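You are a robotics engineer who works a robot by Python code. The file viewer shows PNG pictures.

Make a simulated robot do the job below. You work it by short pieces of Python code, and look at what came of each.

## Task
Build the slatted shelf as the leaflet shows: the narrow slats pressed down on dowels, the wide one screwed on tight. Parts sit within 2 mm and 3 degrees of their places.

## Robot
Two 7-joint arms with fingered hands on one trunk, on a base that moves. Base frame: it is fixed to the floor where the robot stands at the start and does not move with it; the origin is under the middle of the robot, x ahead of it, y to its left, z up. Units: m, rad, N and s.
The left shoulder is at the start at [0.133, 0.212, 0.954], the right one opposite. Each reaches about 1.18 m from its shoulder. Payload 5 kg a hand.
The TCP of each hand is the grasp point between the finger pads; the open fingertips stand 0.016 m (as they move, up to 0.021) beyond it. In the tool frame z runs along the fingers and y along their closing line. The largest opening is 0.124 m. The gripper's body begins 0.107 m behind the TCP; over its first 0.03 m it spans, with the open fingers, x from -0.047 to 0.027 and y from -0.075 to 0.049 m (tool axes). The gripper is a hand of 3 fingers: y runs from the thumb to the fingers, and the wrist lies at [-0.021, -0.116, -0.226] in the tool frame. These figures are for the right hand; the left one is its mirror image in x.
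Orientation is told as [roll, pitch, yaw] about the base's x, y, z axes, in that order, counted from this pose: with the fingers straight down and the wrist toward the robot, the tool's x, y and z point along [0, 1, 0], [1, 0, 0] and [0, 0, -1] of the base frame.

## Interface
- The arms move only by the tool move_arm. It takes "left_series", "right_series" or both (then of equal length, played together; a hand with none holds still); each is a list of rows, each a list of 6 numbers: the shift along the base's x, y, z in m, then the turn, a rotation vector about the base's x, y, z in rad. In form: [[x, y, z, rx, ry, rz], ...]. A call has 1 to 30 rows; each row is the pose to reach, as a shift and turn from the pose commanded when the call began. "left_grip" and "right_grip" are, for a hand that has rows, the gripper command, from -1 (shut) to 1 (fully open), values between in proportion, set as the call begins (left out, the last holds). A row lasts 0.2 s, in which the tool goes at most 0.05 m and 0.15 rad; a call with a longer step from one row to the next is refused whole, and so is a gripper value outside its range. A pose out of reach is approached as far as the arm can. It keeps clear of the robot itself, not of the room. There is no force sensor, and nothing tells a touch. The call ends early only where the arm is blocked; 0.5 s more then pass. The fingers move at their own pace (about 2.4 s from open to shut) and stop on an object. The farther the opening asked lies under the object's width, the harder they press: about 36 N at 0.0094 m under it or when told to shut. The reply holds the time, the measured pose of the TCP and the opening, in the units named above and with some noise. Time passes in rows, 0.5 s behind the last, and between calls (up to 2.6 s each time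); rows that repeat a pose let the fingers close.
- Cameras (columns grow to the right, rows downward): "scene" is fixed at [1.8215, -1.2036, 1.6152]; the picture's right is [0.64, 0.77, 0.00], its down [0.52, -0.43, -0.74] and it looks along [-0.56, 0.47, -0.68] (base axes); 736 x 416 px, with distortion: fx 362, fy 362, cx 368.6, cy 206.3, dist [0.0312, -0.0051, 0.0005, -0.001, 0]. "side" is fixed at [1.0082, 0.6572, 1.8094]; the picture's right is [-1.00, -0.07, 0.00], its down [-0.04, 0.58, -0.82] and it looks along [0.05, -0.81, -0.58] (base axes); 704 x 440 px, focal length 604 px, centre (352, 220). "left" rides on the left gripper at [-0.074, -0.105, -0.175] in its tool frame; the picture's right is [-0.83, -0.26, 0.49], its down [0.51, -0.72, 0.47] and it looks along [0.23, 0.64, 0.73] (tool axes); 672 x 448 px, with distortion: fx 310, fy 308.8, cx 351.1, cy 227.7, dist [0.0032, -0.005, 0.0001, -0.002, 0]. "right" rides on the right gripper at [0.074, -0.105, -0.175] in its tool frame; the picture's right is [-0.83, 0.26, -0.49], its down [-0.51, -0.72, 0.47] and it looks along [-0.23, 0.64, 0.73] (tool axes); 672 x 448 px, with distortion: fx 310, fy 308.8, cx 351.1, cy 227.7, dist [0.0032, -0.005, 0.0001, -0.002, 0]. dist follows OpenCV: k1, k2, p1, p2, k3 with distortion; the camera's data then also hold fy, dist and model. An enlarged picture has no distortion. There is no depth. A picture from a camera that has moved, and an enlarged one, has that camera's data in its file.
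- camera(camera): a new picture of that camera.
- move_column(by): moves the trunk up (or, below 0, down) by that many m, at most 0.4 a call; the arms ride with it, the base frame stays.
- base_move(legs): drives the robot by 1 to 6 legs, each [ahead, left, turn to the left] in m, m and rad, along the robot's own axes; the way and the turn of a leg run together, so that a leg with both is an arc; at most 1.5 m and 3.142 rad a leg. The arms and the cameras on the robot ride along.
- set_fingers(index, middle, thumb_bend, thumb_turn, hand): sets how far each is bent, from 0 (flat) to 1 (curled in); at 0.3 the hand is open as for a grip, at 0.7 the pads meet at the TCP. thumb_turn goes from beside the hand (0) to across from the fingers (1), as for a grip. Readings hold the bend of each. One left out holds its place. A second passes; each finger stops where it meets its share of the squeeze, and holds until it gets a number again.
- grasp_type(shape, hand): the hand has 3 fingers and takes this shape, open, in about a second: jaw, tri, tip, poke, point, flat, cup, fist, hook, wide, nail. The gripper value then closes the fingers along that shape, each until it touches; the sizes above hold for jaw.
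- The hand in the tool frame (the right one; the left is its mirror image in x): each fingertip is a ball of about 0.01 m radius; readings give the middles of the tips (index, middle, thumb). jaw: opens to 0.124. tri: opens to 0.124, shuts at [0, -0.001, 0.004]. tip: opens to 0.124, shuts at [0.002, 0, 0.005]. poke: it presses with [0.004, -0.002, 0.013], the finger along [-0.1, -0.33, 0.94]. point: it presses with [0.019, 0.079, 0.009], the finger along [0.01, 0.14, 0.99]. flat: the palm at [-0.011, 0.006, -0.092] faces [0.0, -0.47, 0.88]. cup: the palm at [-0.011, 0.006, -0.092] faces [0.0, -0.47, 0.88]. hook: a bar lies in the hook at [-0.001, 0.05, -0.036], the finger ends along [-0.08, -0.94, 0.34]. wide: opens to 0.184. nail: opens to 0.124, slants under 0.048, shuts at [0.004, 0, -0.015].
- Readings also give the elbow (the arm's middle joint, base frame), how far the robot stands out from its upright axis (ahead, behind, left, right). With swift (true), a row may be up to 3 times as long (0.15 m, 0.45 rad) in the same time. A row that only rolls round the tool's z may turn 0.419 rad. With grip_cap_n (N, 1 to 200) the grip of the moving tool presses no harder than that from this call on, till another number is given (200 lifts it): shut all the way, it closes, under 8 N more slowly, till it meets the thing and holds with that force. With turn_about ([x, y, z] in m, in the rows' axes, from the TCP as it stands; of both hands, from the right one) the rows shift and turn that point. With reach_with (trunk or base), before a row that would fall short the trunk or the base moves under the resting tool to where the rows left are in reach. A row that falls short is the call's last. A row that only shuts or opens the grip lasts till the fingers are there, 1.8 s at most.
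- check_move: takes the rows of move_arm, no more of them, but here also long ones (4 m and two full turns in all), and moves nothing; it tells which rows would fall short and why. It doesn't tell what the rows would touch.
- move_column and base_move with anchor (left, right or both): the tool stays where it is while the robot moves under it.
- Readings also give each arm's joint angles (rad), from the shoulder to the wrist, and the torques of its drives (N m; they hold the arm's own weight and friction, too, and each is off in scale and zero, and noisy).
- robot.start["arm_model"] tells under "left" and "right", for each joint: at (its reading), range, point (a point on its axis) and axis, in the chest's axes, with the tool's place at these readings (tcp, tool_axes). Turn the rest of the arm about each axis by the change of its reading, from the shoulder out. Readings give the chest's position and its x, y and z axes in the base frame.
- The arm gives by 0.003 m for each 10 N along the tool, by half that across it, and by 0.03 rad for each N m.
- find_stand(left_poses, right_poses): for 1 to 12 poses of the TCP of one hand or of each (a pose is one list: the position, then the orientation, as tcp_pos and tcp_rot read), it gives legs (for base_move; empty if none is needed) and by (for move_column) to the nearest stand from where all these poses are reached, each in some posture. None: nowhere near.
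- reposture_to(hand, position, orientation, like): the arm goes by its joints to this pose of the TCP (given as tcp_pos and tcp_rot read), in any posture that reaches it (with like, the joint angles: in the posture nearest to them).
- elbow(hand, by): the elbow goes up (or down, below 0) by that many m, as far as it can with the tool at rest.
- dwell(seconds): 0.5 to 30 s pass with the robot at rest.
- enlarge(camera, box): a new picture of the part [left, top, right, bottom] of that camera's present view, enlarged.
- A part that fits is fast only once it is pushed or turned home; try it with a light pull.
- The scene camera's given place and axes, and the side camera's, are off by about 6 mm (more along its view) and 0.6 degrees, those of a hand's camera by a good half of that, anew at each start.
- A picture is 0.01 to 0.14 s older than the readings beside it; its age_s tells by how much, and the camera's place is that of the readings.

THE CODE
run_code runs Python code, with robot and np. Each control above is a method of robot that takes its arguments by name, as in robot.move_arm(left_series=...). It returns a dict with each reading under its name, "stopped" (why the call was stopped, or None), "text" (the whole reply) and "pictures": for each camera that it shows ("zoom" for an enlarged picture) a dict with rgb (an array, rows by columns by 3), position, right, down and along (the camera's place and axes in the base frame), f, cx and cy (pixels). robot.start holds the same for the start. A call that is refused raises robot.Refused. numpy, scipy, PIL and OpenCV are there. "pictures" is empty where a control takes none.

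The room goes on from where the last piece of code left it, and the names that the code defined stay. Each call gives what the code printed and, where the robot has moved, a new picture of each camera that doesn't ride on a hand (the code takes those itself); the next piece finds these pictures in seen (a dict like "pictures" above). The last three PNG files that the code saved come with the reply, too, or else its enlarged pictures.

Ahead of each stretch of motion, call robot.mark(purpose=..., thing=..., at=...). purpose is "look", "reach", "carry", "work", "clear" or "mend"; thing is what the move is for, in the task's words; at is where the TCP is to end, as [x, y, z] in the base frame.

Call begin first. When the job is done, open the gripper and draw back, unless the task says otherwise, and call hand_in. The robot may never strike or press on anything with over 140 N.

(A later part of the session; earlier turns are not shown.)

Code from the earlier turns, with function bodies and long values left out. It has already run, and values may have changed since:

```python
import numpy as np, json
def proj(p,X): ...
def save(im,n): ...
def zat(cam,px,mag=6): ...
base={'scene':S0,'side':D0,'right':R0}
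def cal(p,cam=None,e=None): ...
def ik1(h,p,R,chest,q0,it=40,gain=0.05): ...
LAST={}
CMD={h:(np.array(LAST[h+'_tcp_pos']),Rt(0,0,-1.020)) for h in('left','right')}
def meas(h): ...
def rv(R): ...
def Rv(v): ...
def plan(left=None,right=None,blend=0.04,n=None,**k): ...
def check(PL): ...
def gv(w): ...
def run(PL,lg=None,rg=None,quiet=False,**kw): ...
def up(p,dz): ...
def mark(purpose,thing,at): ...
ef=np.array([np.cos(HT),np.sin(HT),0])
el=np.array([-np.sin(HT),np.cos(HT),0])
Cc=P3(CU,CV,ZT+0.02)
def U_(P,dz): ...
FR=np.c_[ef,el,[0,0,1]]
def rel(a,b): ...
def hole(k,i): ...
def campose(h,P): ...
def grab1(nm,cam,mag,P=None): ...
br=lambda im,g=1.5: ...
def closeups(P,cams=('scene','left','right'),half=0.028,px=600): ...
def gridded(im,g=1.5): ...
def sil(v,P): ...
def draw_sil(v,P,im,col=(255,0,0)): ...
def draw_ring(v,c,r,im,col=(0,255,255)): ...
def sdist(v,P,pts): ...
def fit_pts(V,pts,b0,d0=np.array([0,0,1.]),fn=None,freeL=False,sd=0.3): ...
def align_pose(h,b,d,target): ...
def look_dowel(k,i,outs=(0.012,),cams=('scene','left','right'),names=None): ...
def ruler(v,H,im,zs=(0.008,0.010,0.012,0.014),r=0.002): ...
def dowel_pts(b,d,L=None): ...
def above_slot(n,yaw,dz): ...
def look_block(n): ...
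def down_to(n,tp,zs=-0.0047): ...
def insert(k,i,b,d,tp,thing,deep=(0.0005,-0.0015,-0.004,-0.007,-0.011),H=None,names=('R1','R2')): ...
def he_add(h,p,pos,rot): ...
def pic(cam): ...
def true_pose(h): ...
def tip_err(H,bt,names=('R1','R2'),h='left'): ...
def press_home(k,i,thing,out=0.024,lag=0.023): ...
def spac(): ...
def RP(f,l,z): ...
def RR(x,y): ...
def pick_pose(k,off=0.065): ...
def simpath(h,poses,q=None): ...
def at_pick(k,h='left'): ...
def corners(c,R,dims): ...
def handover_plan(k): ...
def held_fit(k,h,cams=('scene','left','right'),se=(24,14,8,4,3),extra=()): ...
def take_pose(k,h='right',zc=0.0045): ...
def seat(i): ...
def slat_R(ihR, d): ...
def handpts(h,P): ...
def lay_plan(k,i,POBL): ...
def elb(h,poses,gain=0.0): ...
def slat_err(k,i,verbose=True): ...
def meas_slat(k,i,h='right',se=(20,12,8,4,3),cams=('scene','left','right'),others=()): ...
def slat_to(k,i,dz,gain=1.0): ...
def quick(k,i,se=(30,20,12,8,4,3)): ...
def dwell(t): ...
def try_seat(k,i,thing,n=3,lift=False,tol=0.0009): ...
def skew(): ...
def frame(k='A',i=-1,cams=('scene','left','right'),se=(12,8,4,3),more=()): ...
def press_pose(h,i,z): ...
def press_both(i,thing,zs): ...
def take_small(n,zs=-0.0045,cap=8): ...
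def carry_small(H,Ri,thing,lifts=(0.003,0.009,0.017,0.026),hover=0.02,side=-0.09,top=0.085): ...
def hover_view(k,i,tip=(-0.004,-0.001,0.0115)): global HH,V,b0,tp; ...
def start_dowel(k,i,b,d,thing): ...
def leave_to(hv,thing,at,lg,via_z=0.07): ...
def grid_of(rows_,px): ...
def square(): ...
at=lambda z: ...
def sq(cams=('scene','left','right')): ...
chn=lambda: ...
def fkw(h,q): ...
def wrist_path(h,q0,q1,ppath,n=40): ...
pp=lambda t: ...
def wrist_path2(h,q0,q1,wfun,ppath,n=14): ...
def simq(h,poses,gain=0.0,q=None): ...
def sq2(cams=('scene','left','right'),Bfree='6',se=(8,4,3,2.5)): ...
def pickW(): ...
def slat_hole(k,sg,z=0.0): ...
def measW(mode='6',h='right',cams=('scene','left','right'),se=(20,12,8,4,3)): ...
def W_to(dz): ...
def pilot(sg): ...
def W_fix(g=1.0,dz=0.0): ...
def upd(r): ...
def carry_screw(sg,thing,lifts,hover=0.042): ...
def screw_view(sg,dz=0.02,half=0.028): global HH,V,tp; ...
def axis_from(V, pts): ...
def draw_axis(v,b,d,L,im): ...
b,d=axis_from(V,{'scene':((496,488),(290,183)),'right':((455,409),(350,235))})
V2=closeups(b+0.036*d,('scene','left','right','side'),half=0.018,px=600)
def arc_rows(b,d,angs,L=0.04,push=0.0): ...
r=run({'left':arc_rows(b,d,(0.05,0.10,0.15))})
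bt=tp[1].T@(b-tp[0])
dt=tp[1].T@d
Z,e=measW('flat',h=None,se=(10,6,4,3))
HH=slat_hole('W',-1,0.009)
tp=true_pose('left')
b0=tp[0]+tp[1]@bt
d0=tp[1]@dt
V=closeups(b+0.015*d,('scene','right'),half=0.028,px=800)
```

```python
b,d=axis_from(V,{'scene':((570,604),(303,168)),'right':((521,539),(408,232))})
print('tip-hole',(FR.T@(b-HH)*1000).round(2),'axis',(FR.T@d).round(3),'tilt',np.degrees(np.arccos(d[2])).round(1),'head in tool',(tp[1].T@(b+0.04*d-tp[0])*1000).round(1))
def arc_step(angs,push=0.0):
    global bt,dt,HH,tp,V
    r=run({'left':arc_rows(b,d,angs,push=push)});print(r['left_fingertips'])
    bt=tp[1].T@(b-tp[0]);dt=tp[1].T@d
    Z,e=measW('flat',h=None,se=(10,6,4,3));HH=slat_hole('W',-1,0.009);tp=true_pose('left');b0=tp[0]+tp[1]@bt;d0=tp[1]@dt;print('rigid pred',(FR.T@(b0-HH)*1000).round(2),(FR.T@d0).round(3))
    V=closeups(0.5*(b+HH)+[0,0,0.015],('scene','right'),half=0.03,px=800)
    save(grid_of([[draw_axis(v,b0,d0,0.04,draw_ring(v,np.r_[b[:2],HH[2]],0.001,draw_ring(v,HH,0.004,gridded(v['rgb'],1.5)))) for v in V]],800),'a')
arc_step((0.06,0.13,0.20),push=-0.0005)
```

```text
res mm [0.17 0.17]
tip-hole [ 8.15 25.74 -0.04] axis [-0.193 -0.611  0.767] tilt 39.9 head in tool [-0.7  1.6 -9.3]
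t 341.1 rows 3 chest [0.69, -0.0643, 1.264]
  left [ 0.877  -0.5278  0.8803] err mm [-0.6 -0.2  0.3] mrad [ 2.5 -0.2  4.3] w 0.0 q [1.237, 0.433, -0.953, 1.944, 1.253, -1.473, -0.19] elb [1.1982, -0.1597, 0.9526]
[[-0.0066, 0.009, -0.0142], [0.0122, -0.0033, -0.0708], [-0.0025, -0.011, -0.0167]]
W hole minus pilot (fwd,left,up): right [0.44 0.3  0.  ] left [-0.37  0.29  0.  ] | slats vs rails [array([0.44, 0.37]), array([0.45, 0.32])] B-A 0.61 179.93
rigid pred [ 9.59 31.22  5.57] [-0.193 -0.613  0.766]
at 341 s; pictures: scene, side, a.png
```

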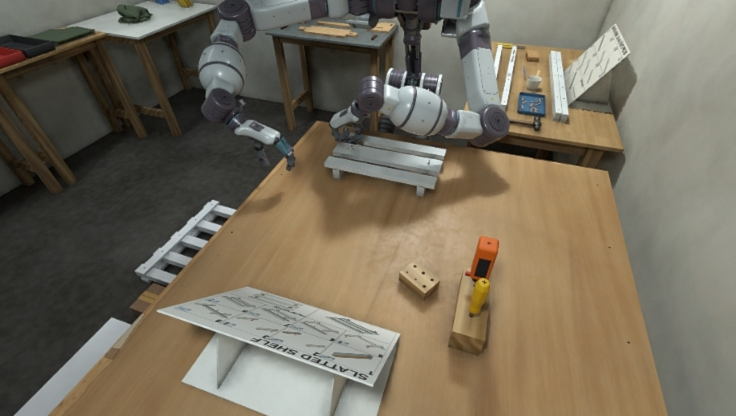

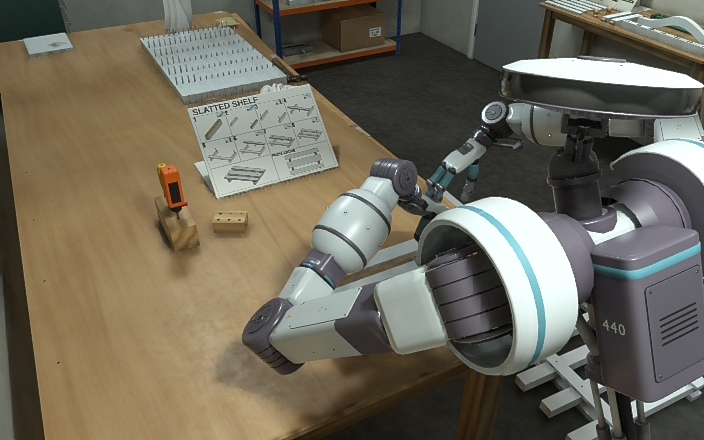

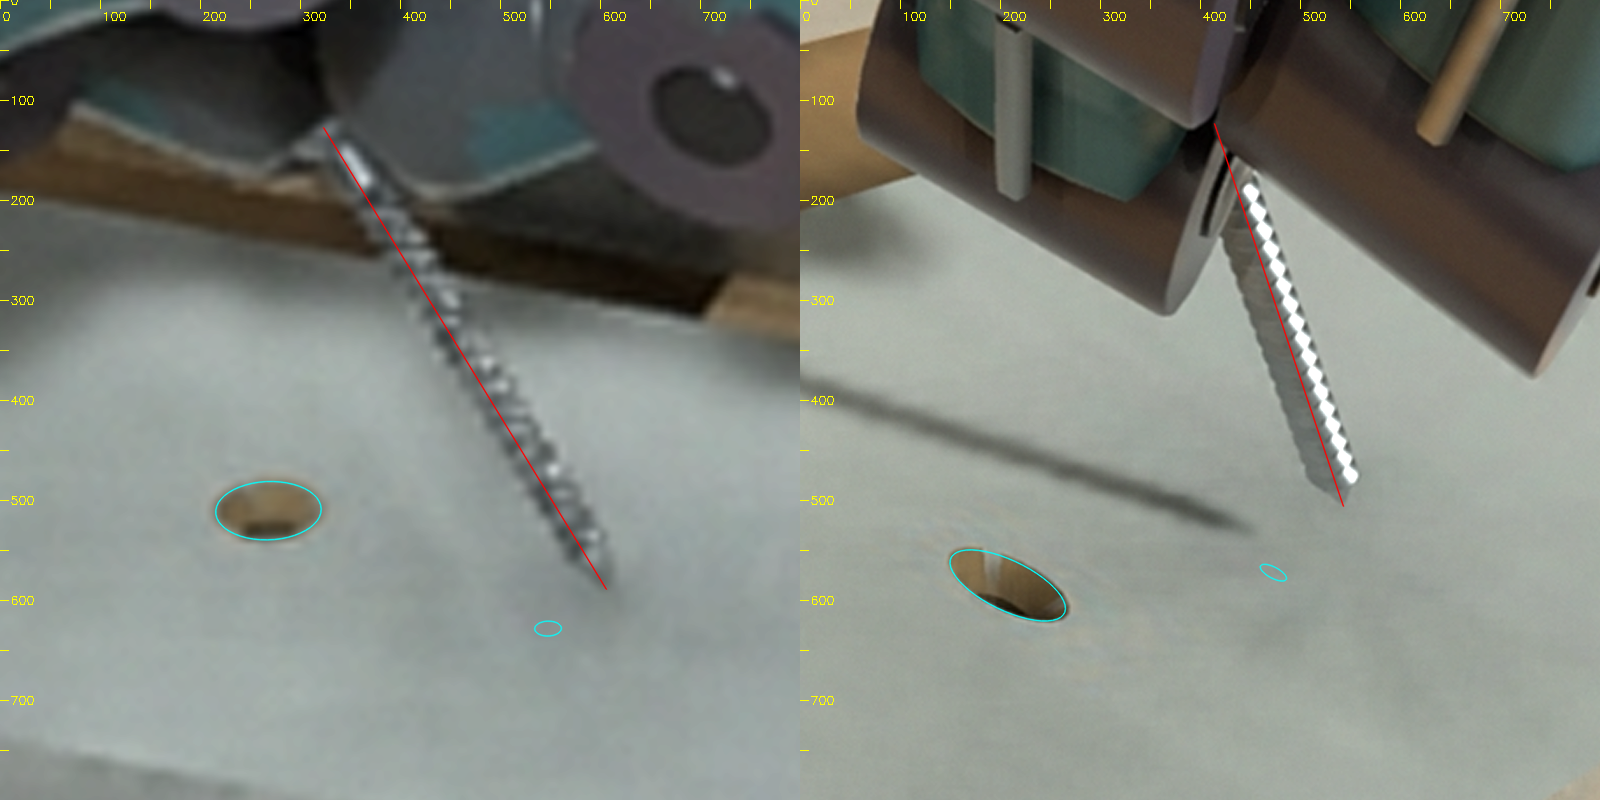

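```python
b,d=axis_from(V,{'scene':((611,587),(356,170)),'right':((546,504),(440,190))})
print('tip-hole',(FR.T@(b-HH)*1000).round(2),'axis',(FR.T@d).round(3),'tilt',np.degrees(np.arccos(d[2])).round(1),'head in tool',(tp[1].T@(b+0.04*d-tp[0])*1000).round(1),(tp[1].T@d).round(3))
bt=tp[1].T@(b-tp[0]);dt=tp[1].T@d
P=align_pose('left',b,d,up(HH,0.006));mid=(up(0.5*(P[0]+CMD['left'][0]),0.006),Rv(0.5*rv(P[1]@CMD['left'][1].T))@CMD['left'][1])
PL=plan(left=[mid,P],v0=0.008,v1=0.004,acc=0.006);check({'left':PL['left']+[U_(P,-0.02)]})
S_1=slat_hole('W',1,0.009+0.02)
q=np.array(LAST['left_joint angles'])
for pose in PL['left']+[U_(P,-0.02)]:
    q,e,m,pts=ik1('left',*pose,chn(),q,it=10,gain=0);seg=pts[3]+np.outer(np.linspace(0,1,21),pts[5]-pts[3])
    print(q.round(2),'elbow',(FR.T@(pts[3]-Cc)).round(2),'wrist',(FR.T@(pts[5]-Cc)).round(2),'to screw1',np.linalg.norm(seg-S_1,axis=1).min().round(3),'tip z',round(1000*(pose[0]+pose[1]@bt-HH)[2],1))
```

```text
res mm [0.09 0.09]
tip-hole [ 9.58 31.57  5.73] axis [-0.194 -0.612  0.766] tilt 40.0 head in tool [-0.8  1.2 -9.4] [-0.405  0.517 -0.754]
12 rows: every row is in reach
left fingertips at the last pose, as now bent (base frame): [[0.865, -0.531, 0.889], [0.917, -0.542, 0.919], [0.881, -0.523, 0.88]]
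[ 1.22  0.44 -0.94  1.94  1.27 -1.45 -0.21] elbow [-0.15  0.33  0.14] wrist [ 0.06 -0.04  0.29] to screw1 0.156 tip z 5.4
[ 1.21  0.45 -0.92  1.94  1.3  -1.43 -0.24] elbow [-0.15  0.33  0.13] wrist [ 0.06 -0.03  0.28] to screw1 0.154 tip z 5.9
[ 1.18  0.45 -0.89  1.93  1.34 -1.39 -0.27] elbow [-0.16  0.33  0.12] wrist [ 0.06 -0.02  0.28] to screw1 0.15 tip z 6.6
[ 1.14  0.46 -0.85  1.92  1.4  -1.35 -0.31] elbow [-0.17  0.34  0.12] wrist [ 0.07 -0.    0.27] to screw1 0.145 tip z 7.7
[ 1.1   0.47 -0.81  1.91  1.47 -1.31 -0.37] elbow [-0.19  0.34  0.11] wrist [0.07 0.01 0.25] to screw1 0.136 tip z 8.5
[ 1.06  0.47 -0.77  1.89  1.54 -1.26 -0.44] elbow [-0.2   0.34  0.09] wrist [0.08 0.03 0.24] to screw1 0.125 tip z 8.2
[ 1.02  0.46 -0.73  1.87  1.61 -1.24 -0.5 ] elbow [-0.22  0.34  0.08] wrist [0.08 0.04 0.22] to screw1 0.113 tip z 7.1
[ 0.98  0.45 -0.71  1.85  1.66 -1.22 -0.55] elbow [-0.23  0.34  0.07] wrist [0.08 0.05 0.2 ] to screw1 0.102 tip z 6.4
[ 0.96  0.45 -0.69  1.83  1.71 -1.21 -0.59] elbow [-0.23  0.33  0.07] wrist [0.08 0.05 0.19] to screw1 0.094 tip z 5.9
[ 0.94  0.44 -0.67  1.82  1.73 -1.2  -0.62] elbow [-0.24  0.33  0.06] wrist [0.09 0.06 0.18] to screw1 0.087 tip z 5.6
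[ 0.93  0.44 -0.66  1.81  1.75 -1.2  -0.64] elbow [-0.24  0.33  0.06] wrist [0.09 0.06 0.18] to screw1 0.084 tip z 5.4
[ 0.92  0.43 -0.67  1.79  1.75 -1.2  -0.68] elbow [-0.25  0.33  0.06] wrist [0.09 0.06 0.16] to screw1 0.071 tip z -14.6
at 341 s; pictures: scene, side
```

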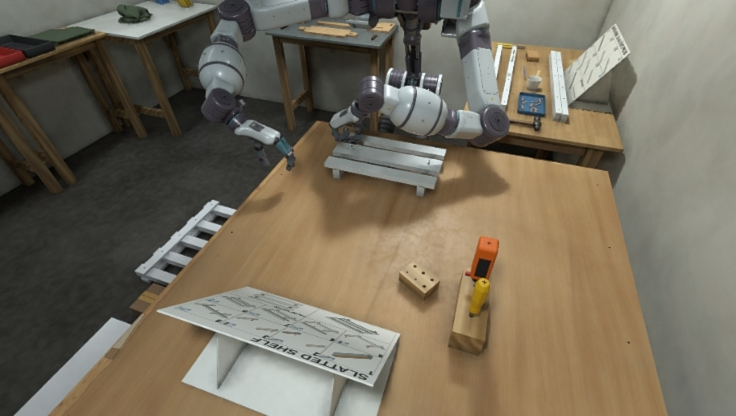

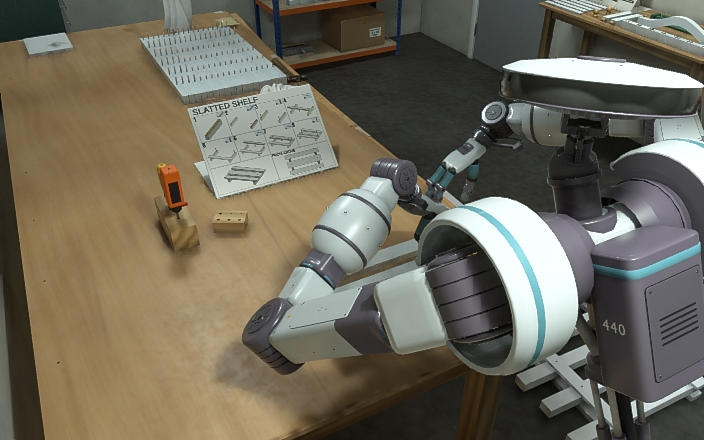

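```python
mark('mend','second screw',P[0])
r=run({'left':[U_(CMD['left'],0.006)]},quiet=True)
r=upd(robot.elbow(hand='left',by=0.2));print(r['stopped'],r['left_elbow'],r['left_joint angles'],((meas('left')[0]-CMD['left'][0])*1000).round(1),(rv(meas('left')[1]@CMD['left'][1].T)*1000).round(1),r['left_fingertips'])
print(r['text'][:400])
Z,e=measW('flat',h=None,se=(10,6,4,3));HH=slat_hole('W',-1,0.009);tp=true_pose('left');b0=tp[0]+tp[1]@bt;d0=tp[1]@dt;print('rigid pred',(FR.T@(b0-HH)*1000).round(2),(FR.T@d0).round(3))
V=closeups(0.5*(b0+HH)+[0,0,0.018],('scene','right'),half=0.03,px=800)
save(grid_of([[draw_axis(v,b0,d0,0.04,draw_ring(v,HH,0.004,gridded(v['rgb'],1.5))) for v in V]],800),'a')
```

```text
None [1.2928, -0.1945, 1.1602] [1.796, 0.578, -1.614, 1.948, 1.564, -0.946, -0.094] [-1.  -0.   0.2] [ 2.5 -0.2  4.3] [[-0.0066, 0.009, -0.0142], [0.0122, -0.0033, -0.0708], [-0.0025, -0.011, -0.0167]]
clock: 343.8
left_tcp_pos: [0.8766, -0.5276, 0.8862]
left_tcp_rot: [-0.181, 0.09, -2.48]
left_width: 0.0
left_shape: nail
left_bend: [0.75, 1.0, 0.53, 1.0]
left_fingertips: [[-0.0066, 0.009, -0.0142], [0.0122, -0.0033, -0.0708], [-0.0025, -0.011, -0.0167]]
left_joint angles: [1.796, 0.578, -1.614, 1.948, 1.564, -0.946, -0.094]
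left_joint torques: [41.1, 0.95, 16.48, 3.98, 0.89, 1.02, 0.31]
left_el
W hole minus pilot (fwd,left,up): right [0.46 0.37 0.  ] left [-0.45  0.36  0.  ] | slats vs rails [array([0.41, 0.31]), array([0.47, 0.25])] B-A 0.57 179.99
rigid pred [10.18 31.7  11.61] [-0.193 -0.612  0.767]
at 344 s; pictures: scene, side, a.png
```

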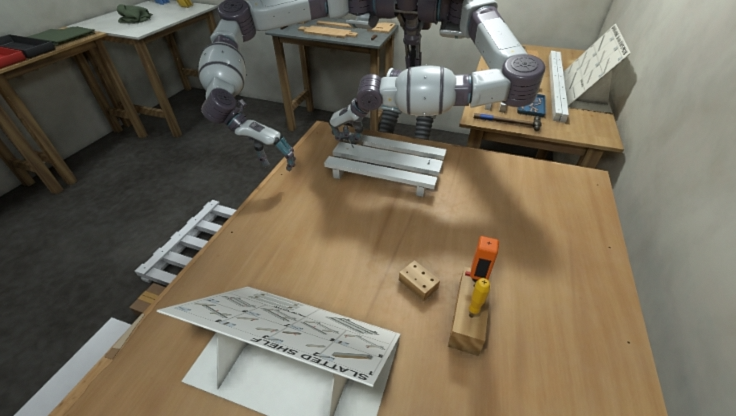

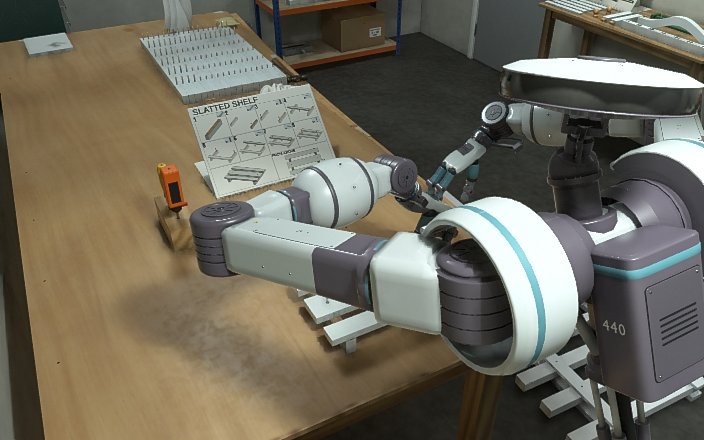

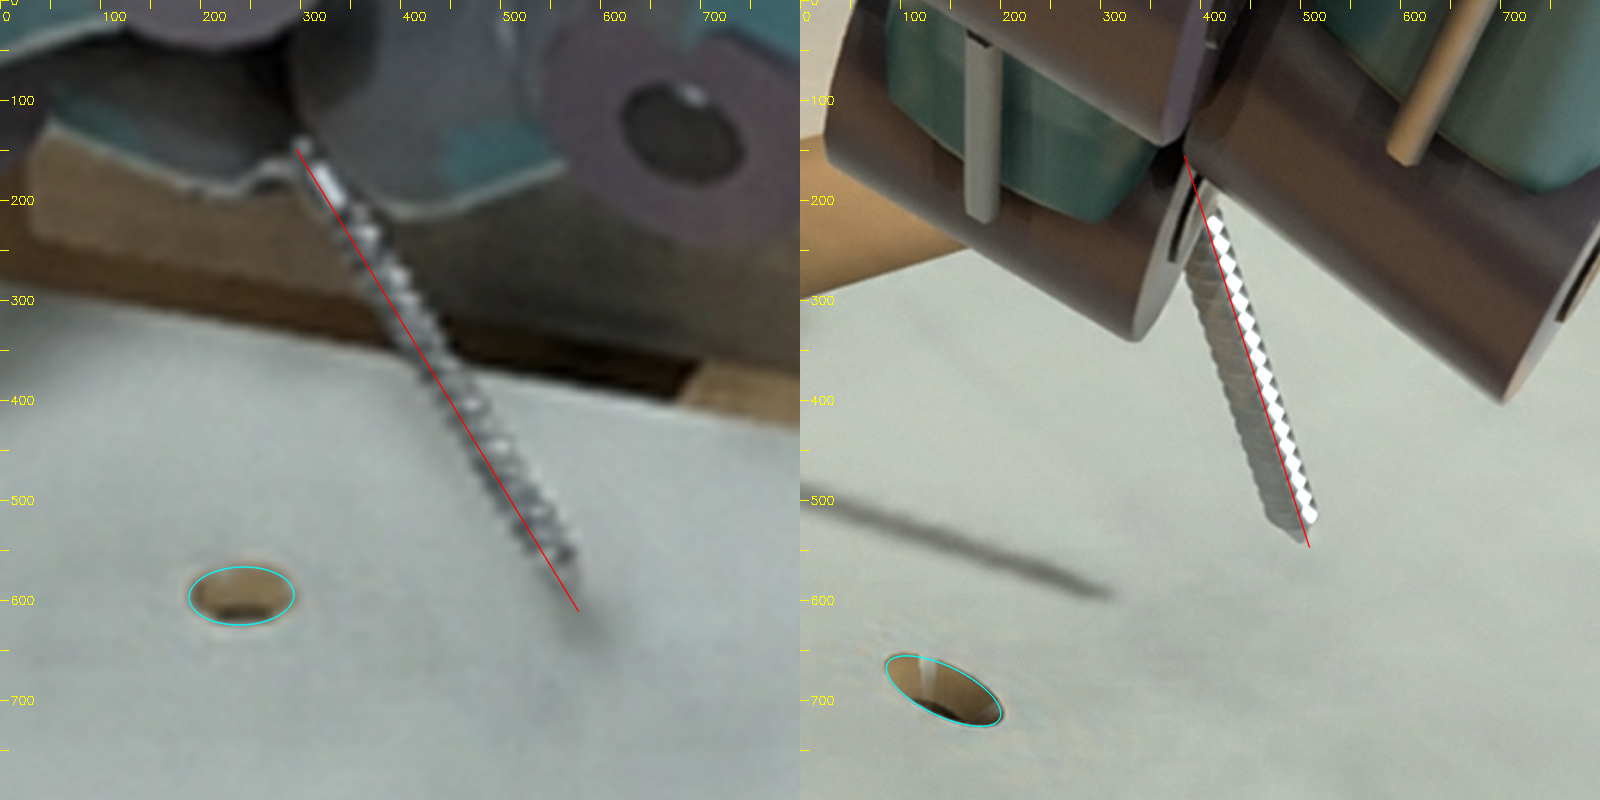

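```python
P=align_pose('left',b0,d0,up(HH,0.005));mid=(up(0.5*(P[0]+CMD['left'][0]),0.004),Rv(0.5*rv(P[1]@CMD['left'][1].T))@CMD['left'][1])
PL=plan(left=[mid,P],v0=0.008,v1=0.004,acc=0.006);c=check({'left':PL['left']+[U_(P,-0.02)]})
q=np.array(LAST['left_joint angles']);cl=[]
for pose in PL['left']+[U_(P,-0.02)]:
    q,e,m,pts=ik1('left',*pose,chn(),q,it=10,gain=0);seg=pts[3]+np.outer(np.linspace(0,1,21),pts[5]-pts[3]);cl.append(np.linalg.norm(seg-S_1,axis=1).min())
print(q.round(2),'elbow',(FR.T@(pts[3]-Cc)).round(2),'wrist',(FR.T@(pts[5]-Cc)).round(2),np.round(cl,3))
if 'every row' in c['text'] and min(cl)>0.11:
    r=run(PL);print(r['left_fingertips'])
    Z,e=measW('flat',h=None,se=(10,6,4,3));HH=slat_hole('W',-1,0.009);tp=true_pose('left');b0=tp[0]+tp[1]@bt;d0=tp[1]@dt;print('rigid pred',(FR.T@(b0-HH)*1000).round(2),(FR.T@d0).round(3))
    V=closeups(up(HH,0.02),('scene','left','right'),half=0.03,px=600)
    save(grid_of([[draw_axis(v,b0,d0,0.04,draw_ring(v,HH,0.004,gridded(v['rgb'],1.5))) for v in V]],600),'a')
```

```text
12 rows: every row is in reach
left fingertips at the last pose, as now bent (base frame): [[0.865, -0.531, 0.888], [0.916, -0.542, 0.918], [0.88, -0.522, 0.879]]
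[ 1.32  0.68 -1.26  1.79  2.2  -0.78 -0.89] elbow [-0.17  0.42  0.19] wrist [0.08 0.06 0.16] [0.256 0.249 0.239 0.226 0.209 0.188 0.17  0.154 0.141 0.133 0.128 0.111]
t 346.5 rows 11 chest [0.69, -0.0643, 1.2641]
  left [ 0.8641 -0.5298  0.8904] err mm [0.3 1.  0.2] mrad [ 4.7 -3.2  0. ] w 0.0 q [1.346, 0.684, -1.26, 1.819, 2.194, -0.782, -0.84] elb [1.2795, -0.0916, 1.0168]
[[-0.0066, 0.009, -0.0142], [0.0122, -0.0033, -0.0708], [-0.0025, -0.011, -0.0167]]
W hole minus pilot (fwd,left,up): right [0.5  0.27 0.  ] left [-0.13  0.27  0.  ] | slats vs rails [array([0.5 , 0.57]), array([0.31, 0.33])] B-A 0.25 180.28
rigid pred [-0.46  1.08  4.87] [-0.002 -0.003  1.   ]
at 346 s; pictures: scene, side, a.png
```

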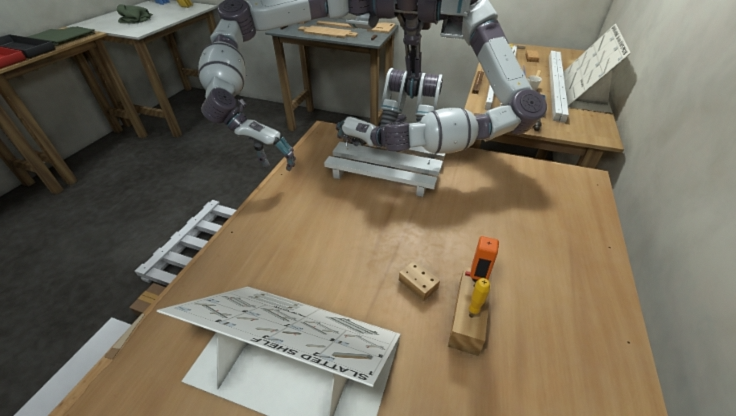

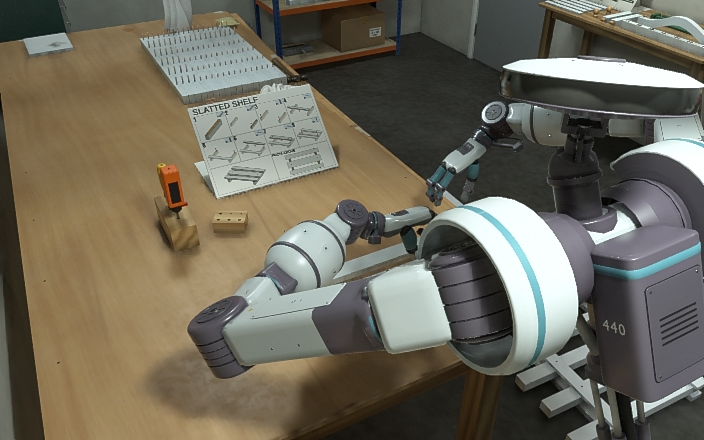

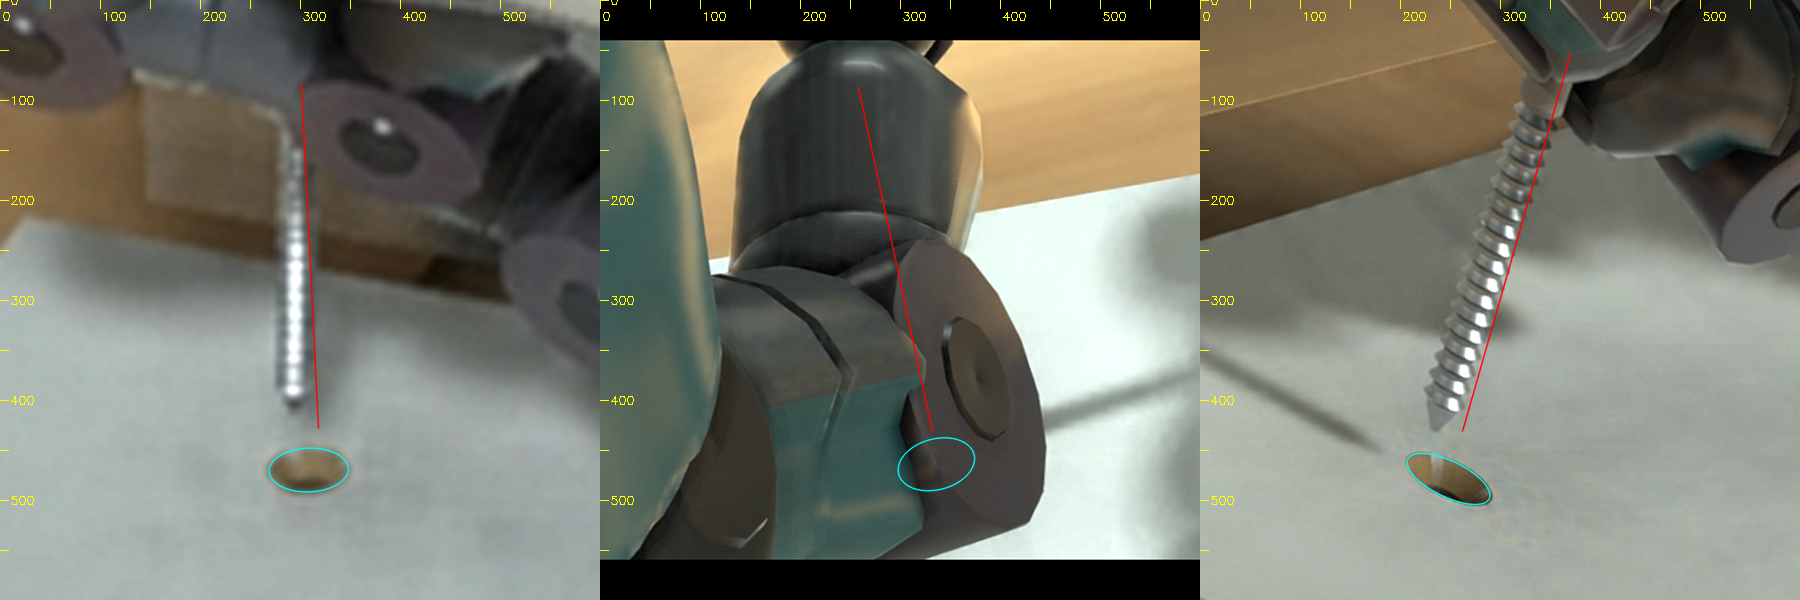

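```python
b,d=axis_from(V,{'scene':((294,412),(296,170)),'right':((235,431),(337,110))})
print('tip-hole',(FR.T@(b-HH)*1000).round(2),'axis',(FR.T@d).round(3));bt=tp[1].T@(b-tp[0]);dt=tp[1].T@d
P=align_pose('left',b,d,up(HH,0.001));r=run({'left':[U_(P,0.002),P]})
def sv(dz=0.015):
    global HH,tp,b0,d0,V
    Z,e=measW('flat',h=None,se=(10,6,4,3));HH=slat_hole('W',-1,0.009);tp=true_pose('left');b0=tp[0]+tp[1]@bt;d0=tp[1]@dt;print('rigid pred',(FR.T@(b0-HH)*1000).round(2),(FR.T@d0).round(3),'lag',(FR.T@(tp[0]-CMD['left'][0])*1000).round(1))
    V=closeups(up(HH,dz),('scene','right'),half=0.03,px=800)
    save(grid_of([[draw_axis(v,b0,d0,0.04,draw_ring(v,HH,0.004,gridded(v['rgb'],1.5))) for v in V]],800),'a')
sv()
```

```text
res mm [0.23 0.23]
tip-hole [-1.75 -2.09  5.06] axis [0.005 0.054 0.999]
t 347.3 rows 2 chest [0.6902, -0.0641, 1.264]
  left [ 0.8643 -0.5307  0.8853] err mm [-0.6  1.3 -0.7] mrad [ 0.4  0.1 -0. ] w 0.0 q [1.381, 0.682, -1.293, 1.824, 2.147, -0.775, -0.784] elb [1.2808, -0.0977, 1.0285]
W hole minus pilot (fwd,left,up): right [0.46 0.29 0.  ] left [-0.23  0.29  0.  ] | slats vs rails [array([0.34, 1.2 ]), array([0.27, 0.31])] B-A 0.37 180.25
rigid pred [-0.26 -1.45  1.45] [-0.001  0.005  1.   ] lag [-1.   0.3  0.7]
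at 347 s; pictures: scene, side, a.png
```

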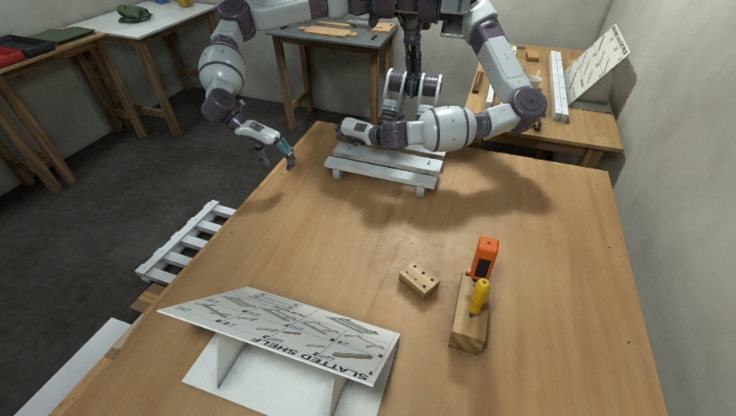

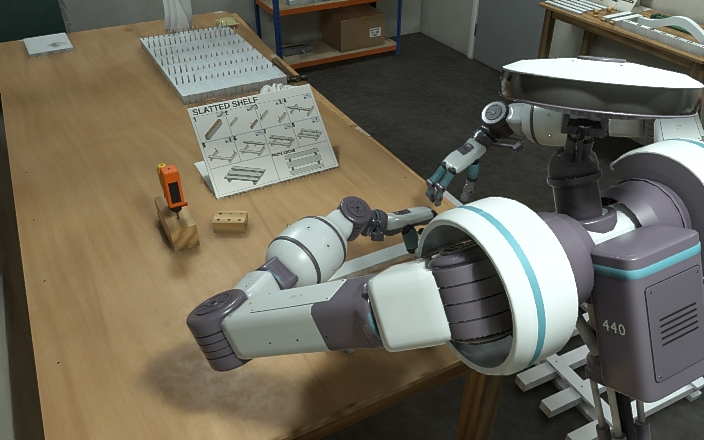

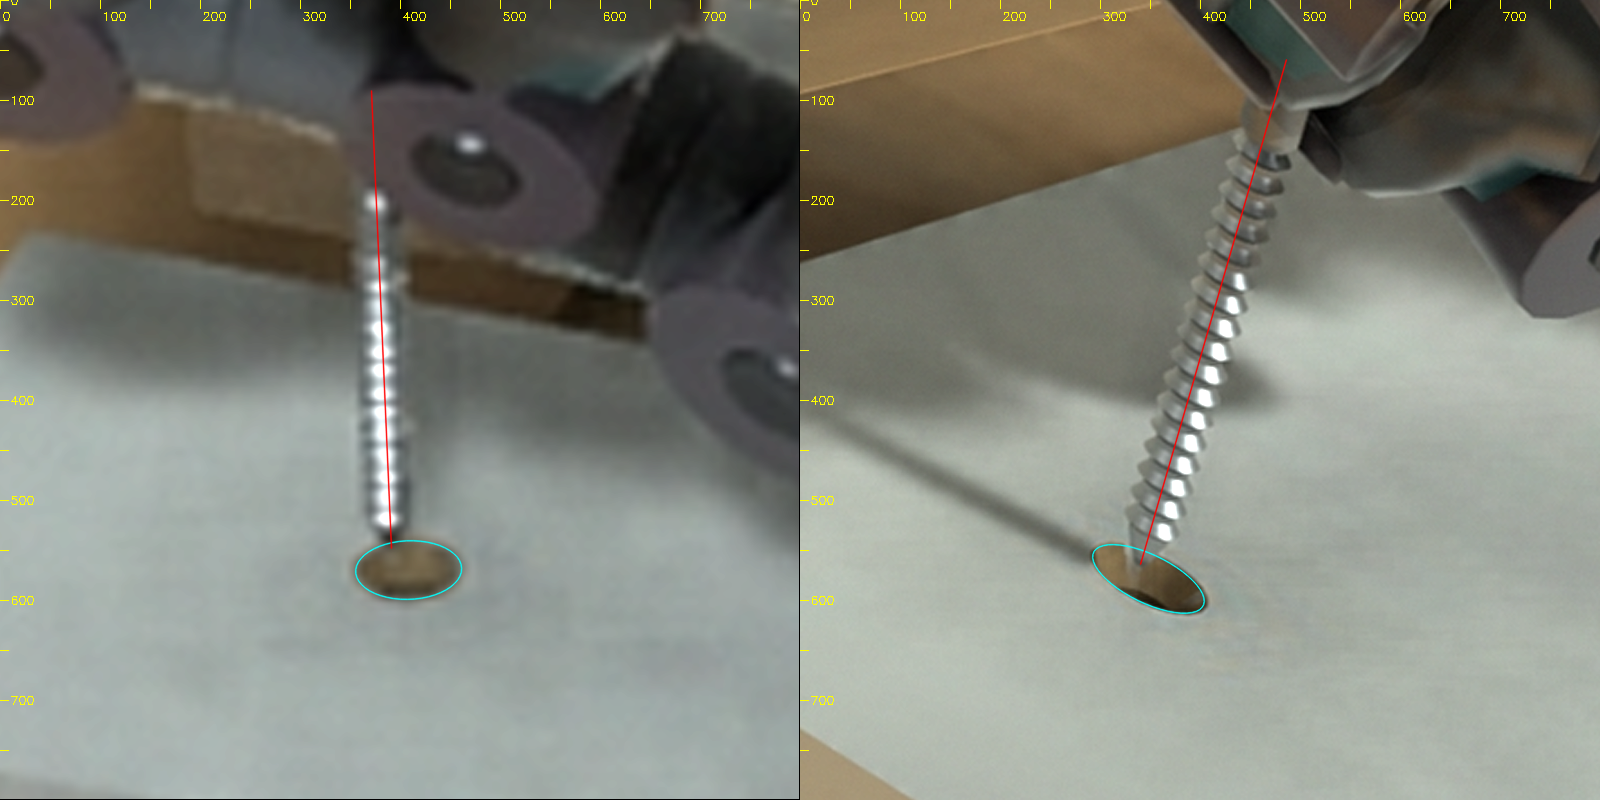

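```python
P=(CMD['left'][0]+0.0013*el+0.0003*ef,CMD['left'][1]);mark('work','second screw',up(P[0],-0.014))
r=run({'left':[P,U_(P,-0.002),U_(P,-0.0055)]});sv()
```

```text
t 348.2 rows 3 chest [0.6901, -0.0643, 1.264]
  left [ 0.867  -0.5307  0.8812] err mm [0.8 0.9 0.7] mrad [ 1.7 -0.1 -0.5] w 0.0 q [1.372, 0.681, -1.288, 1.813, 2.149, -0.782, -0.796] elb [1.2801, -0.094, 1.0259]
W hole minus pilot (fwd,left,up): right [0.46 0.32 0.  ] left [-0.15  0.32  0.  ] | slats vs rails [array([0.18, 0.51]), array([0.38, 0.33])] B-A 0.31 180.36
rigid pred [ 1.04  0.22 -3.53] [-0.001  0.005  1.   ] lag [-0.2  0.7  1.2]
at 348 s; pictures: scene, side, a.png
```

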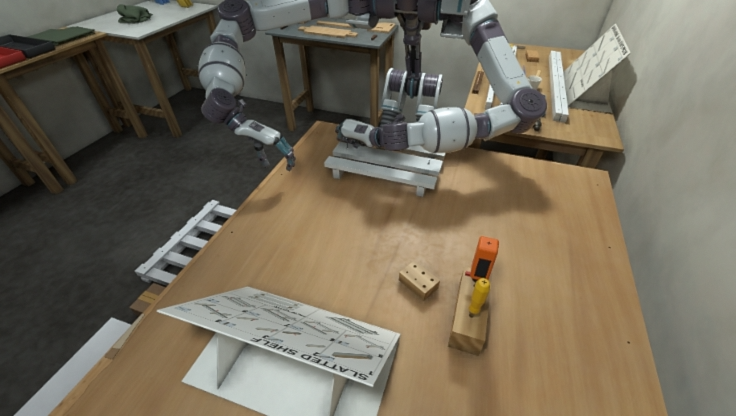

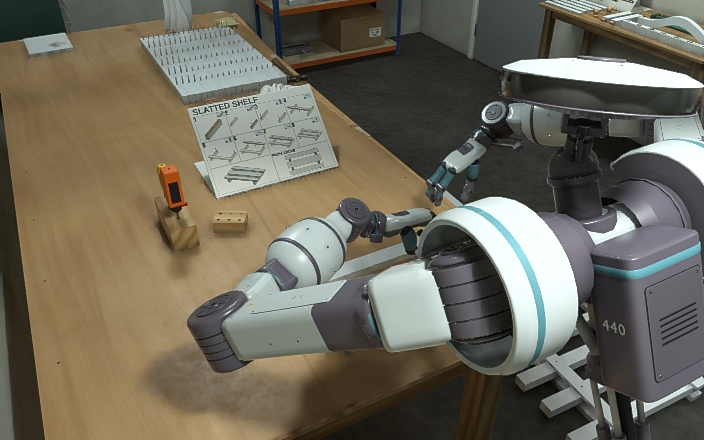

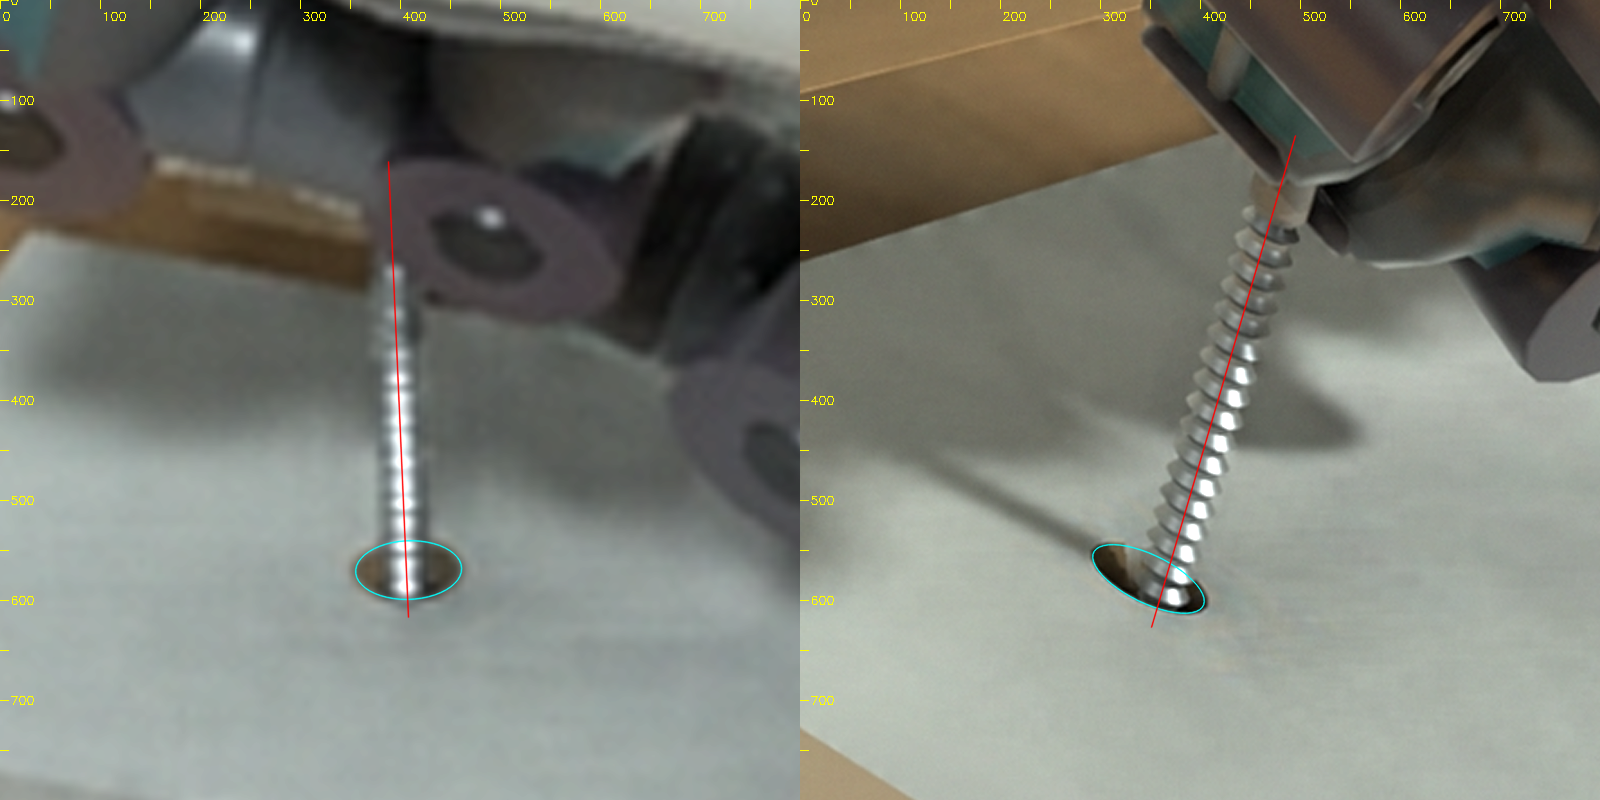

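```python
P=(CMD['left'][0]-0.001*ef,CMD['left'][1])
r=run({'left':[U_(P,-0.001),U_(P,-0.0035),U_(P,-0.006),U_(P,-0.009)]});print(r['left_fingertips']);sv()
z=zat('right',proj(cal(base['right'],'right'),up(HH,0.03)+0.03*el)[0],2.5);save(br(z['rgb'],1.4),'b')
```

```text
t 349.3 rows 4 chest [0.6901, -0.0642, 1.264]
  left [ 0.8654 -0.5298  0.8726] err mm [-0.3  0.9  1.1] mrad [ 1.7 -0.1 -0.5] w 0.0 q [1.358, 0.677, -1.288, 1.808, 2.143, -0.78, -0.808] elb [1.279, -0.0934, 1.0203]
[[-0.0066, 0.009, -0.0142], [0.0122, -0.0033, -0.0708], [-0.0025, -0.011, -0.0167]]
W hole minus pilot (fwd,left,up): right [0.5  0.31 0.  ] left [-0.08  0.31  0.  ] | slats vs rails [array([0.18, 0.63]), array([0.39, 0.35])] B-A 0.33 180.39
rigid pred [ -0.99   0.59 -12.6 ] [-0.001  0.004  1.   ] lag [-1.1  1.   1.1]
at 349 s; pictures: scene, side, a.png, b.png
```

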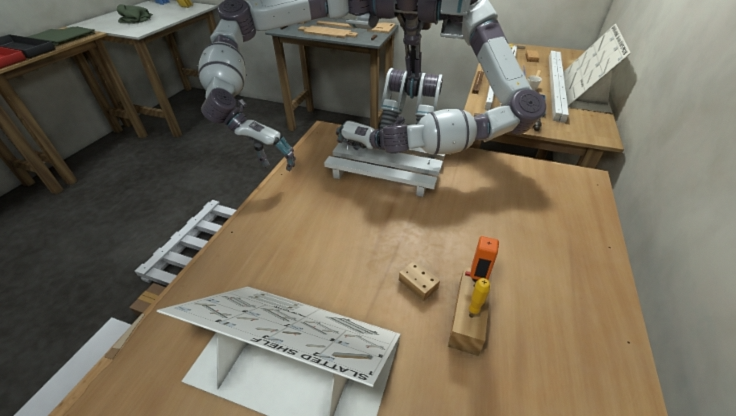

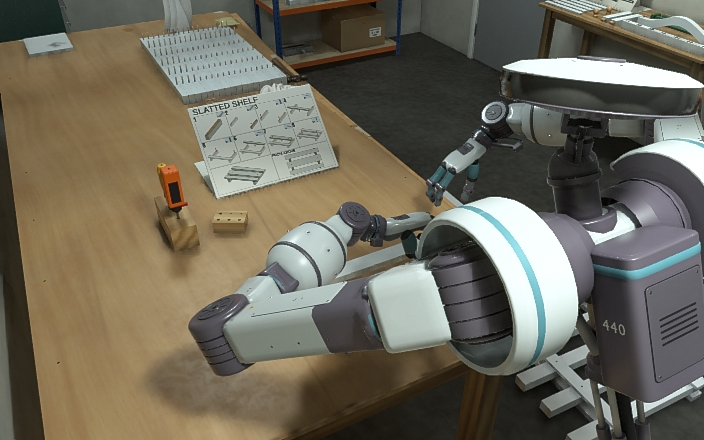

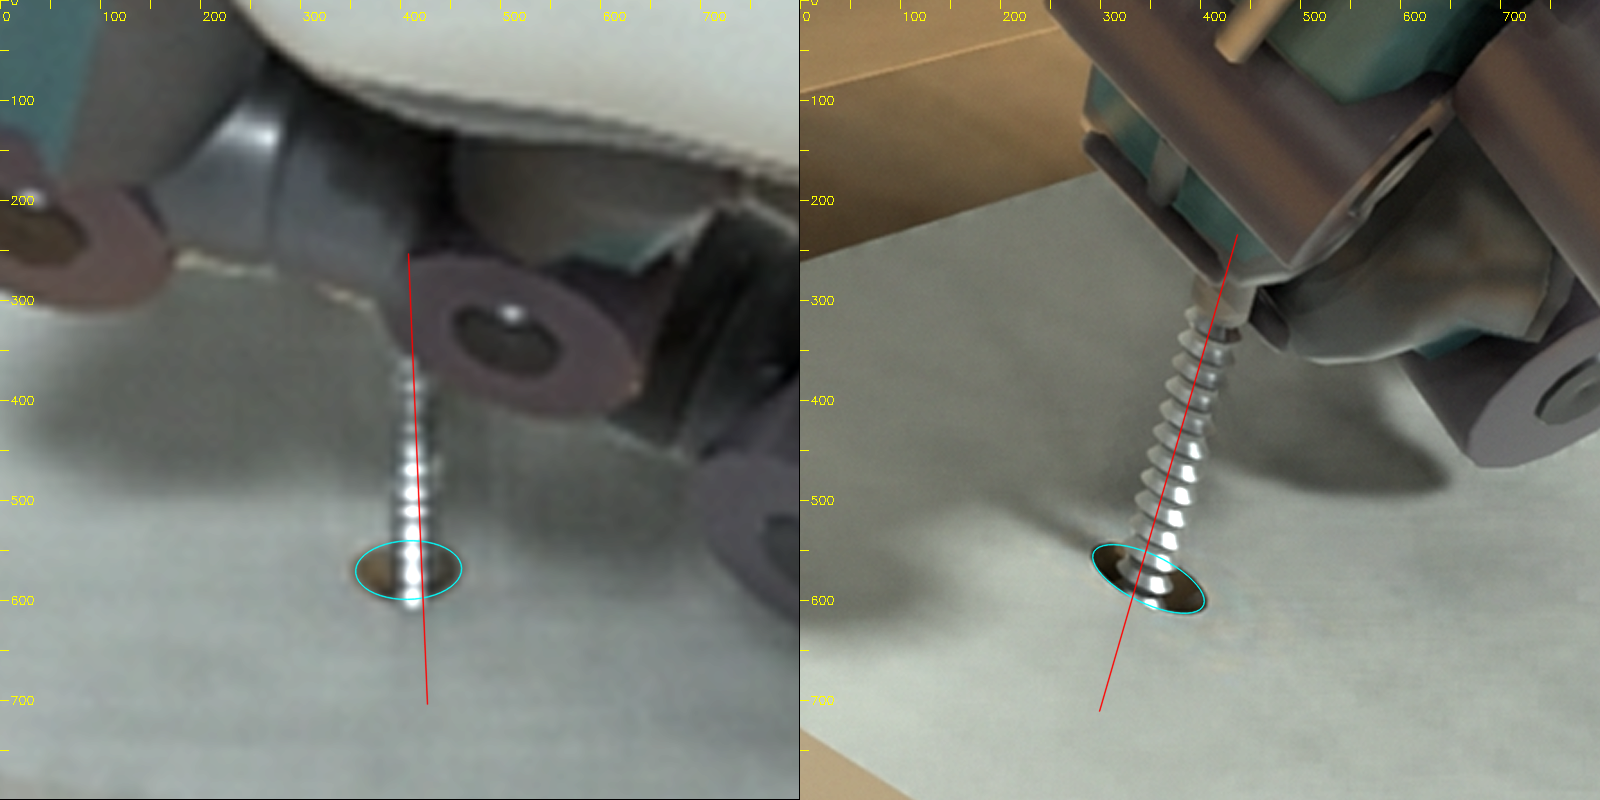

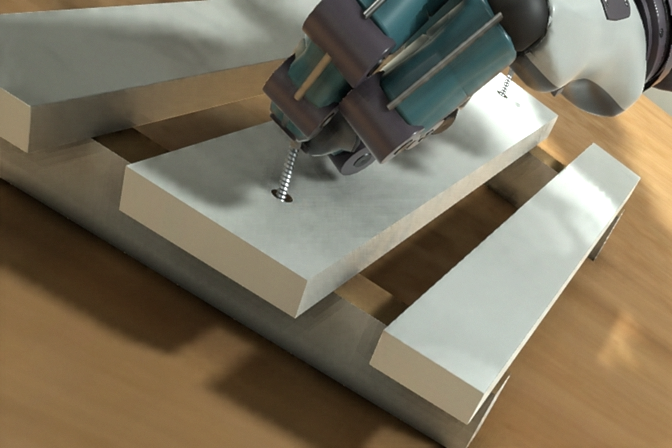

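```python
mark('clear','second screw',up(CMD['left'][0],0.04))
P=CMD['left'];r=run({'left':[P,U_(P,0.0005),U_(P,0.002)]},lg=gv(0.013));print(r['left_fingertips'])
Z,e=measW('flat',h=None,se=(10,6,4,3));HH=slat_hole('W',-1,0.009)
V=closeups(up(HH,0.015),('scene','right'),half=0.03,px=800)
save(grid_of([[draw_axis(v,HH,np.array([0,0,1.]),0.0197,draw_ring(v,HH,0.004,gridded(v['rgb'],1.5))) for v in V]],800),'a')
```

```text
t 351.3 rows 3 chest [0.69, -0.0643, 1.264]
  left [ 0.8646 -0.53    0.873 ] err mm [-1.1  0.7 -0.5] mrad [ 1.1 -0.7 -1. ] w 0.0121 q [1.36, 0.679, -1.288, 1.81, 2.142, -0.78, -0.805] elb [1.2789, -0.0984, 1.0176]
[[-0.0052, 0.016, -0.0139], [0.0122, -0.0043, -0.0573], [-0.0033, -0.0178, -0.0179]]
W hole minus pilot (fwd,left,up): right [0.29 0.3  0.  ] left [-0.11  0.3   0.  ] | slats vs rails [array([0.12, 0.31]), array([0.29, 0.32])] B-A 0.39 180.29
at 351 s; pictures: scene, side, a.png
```

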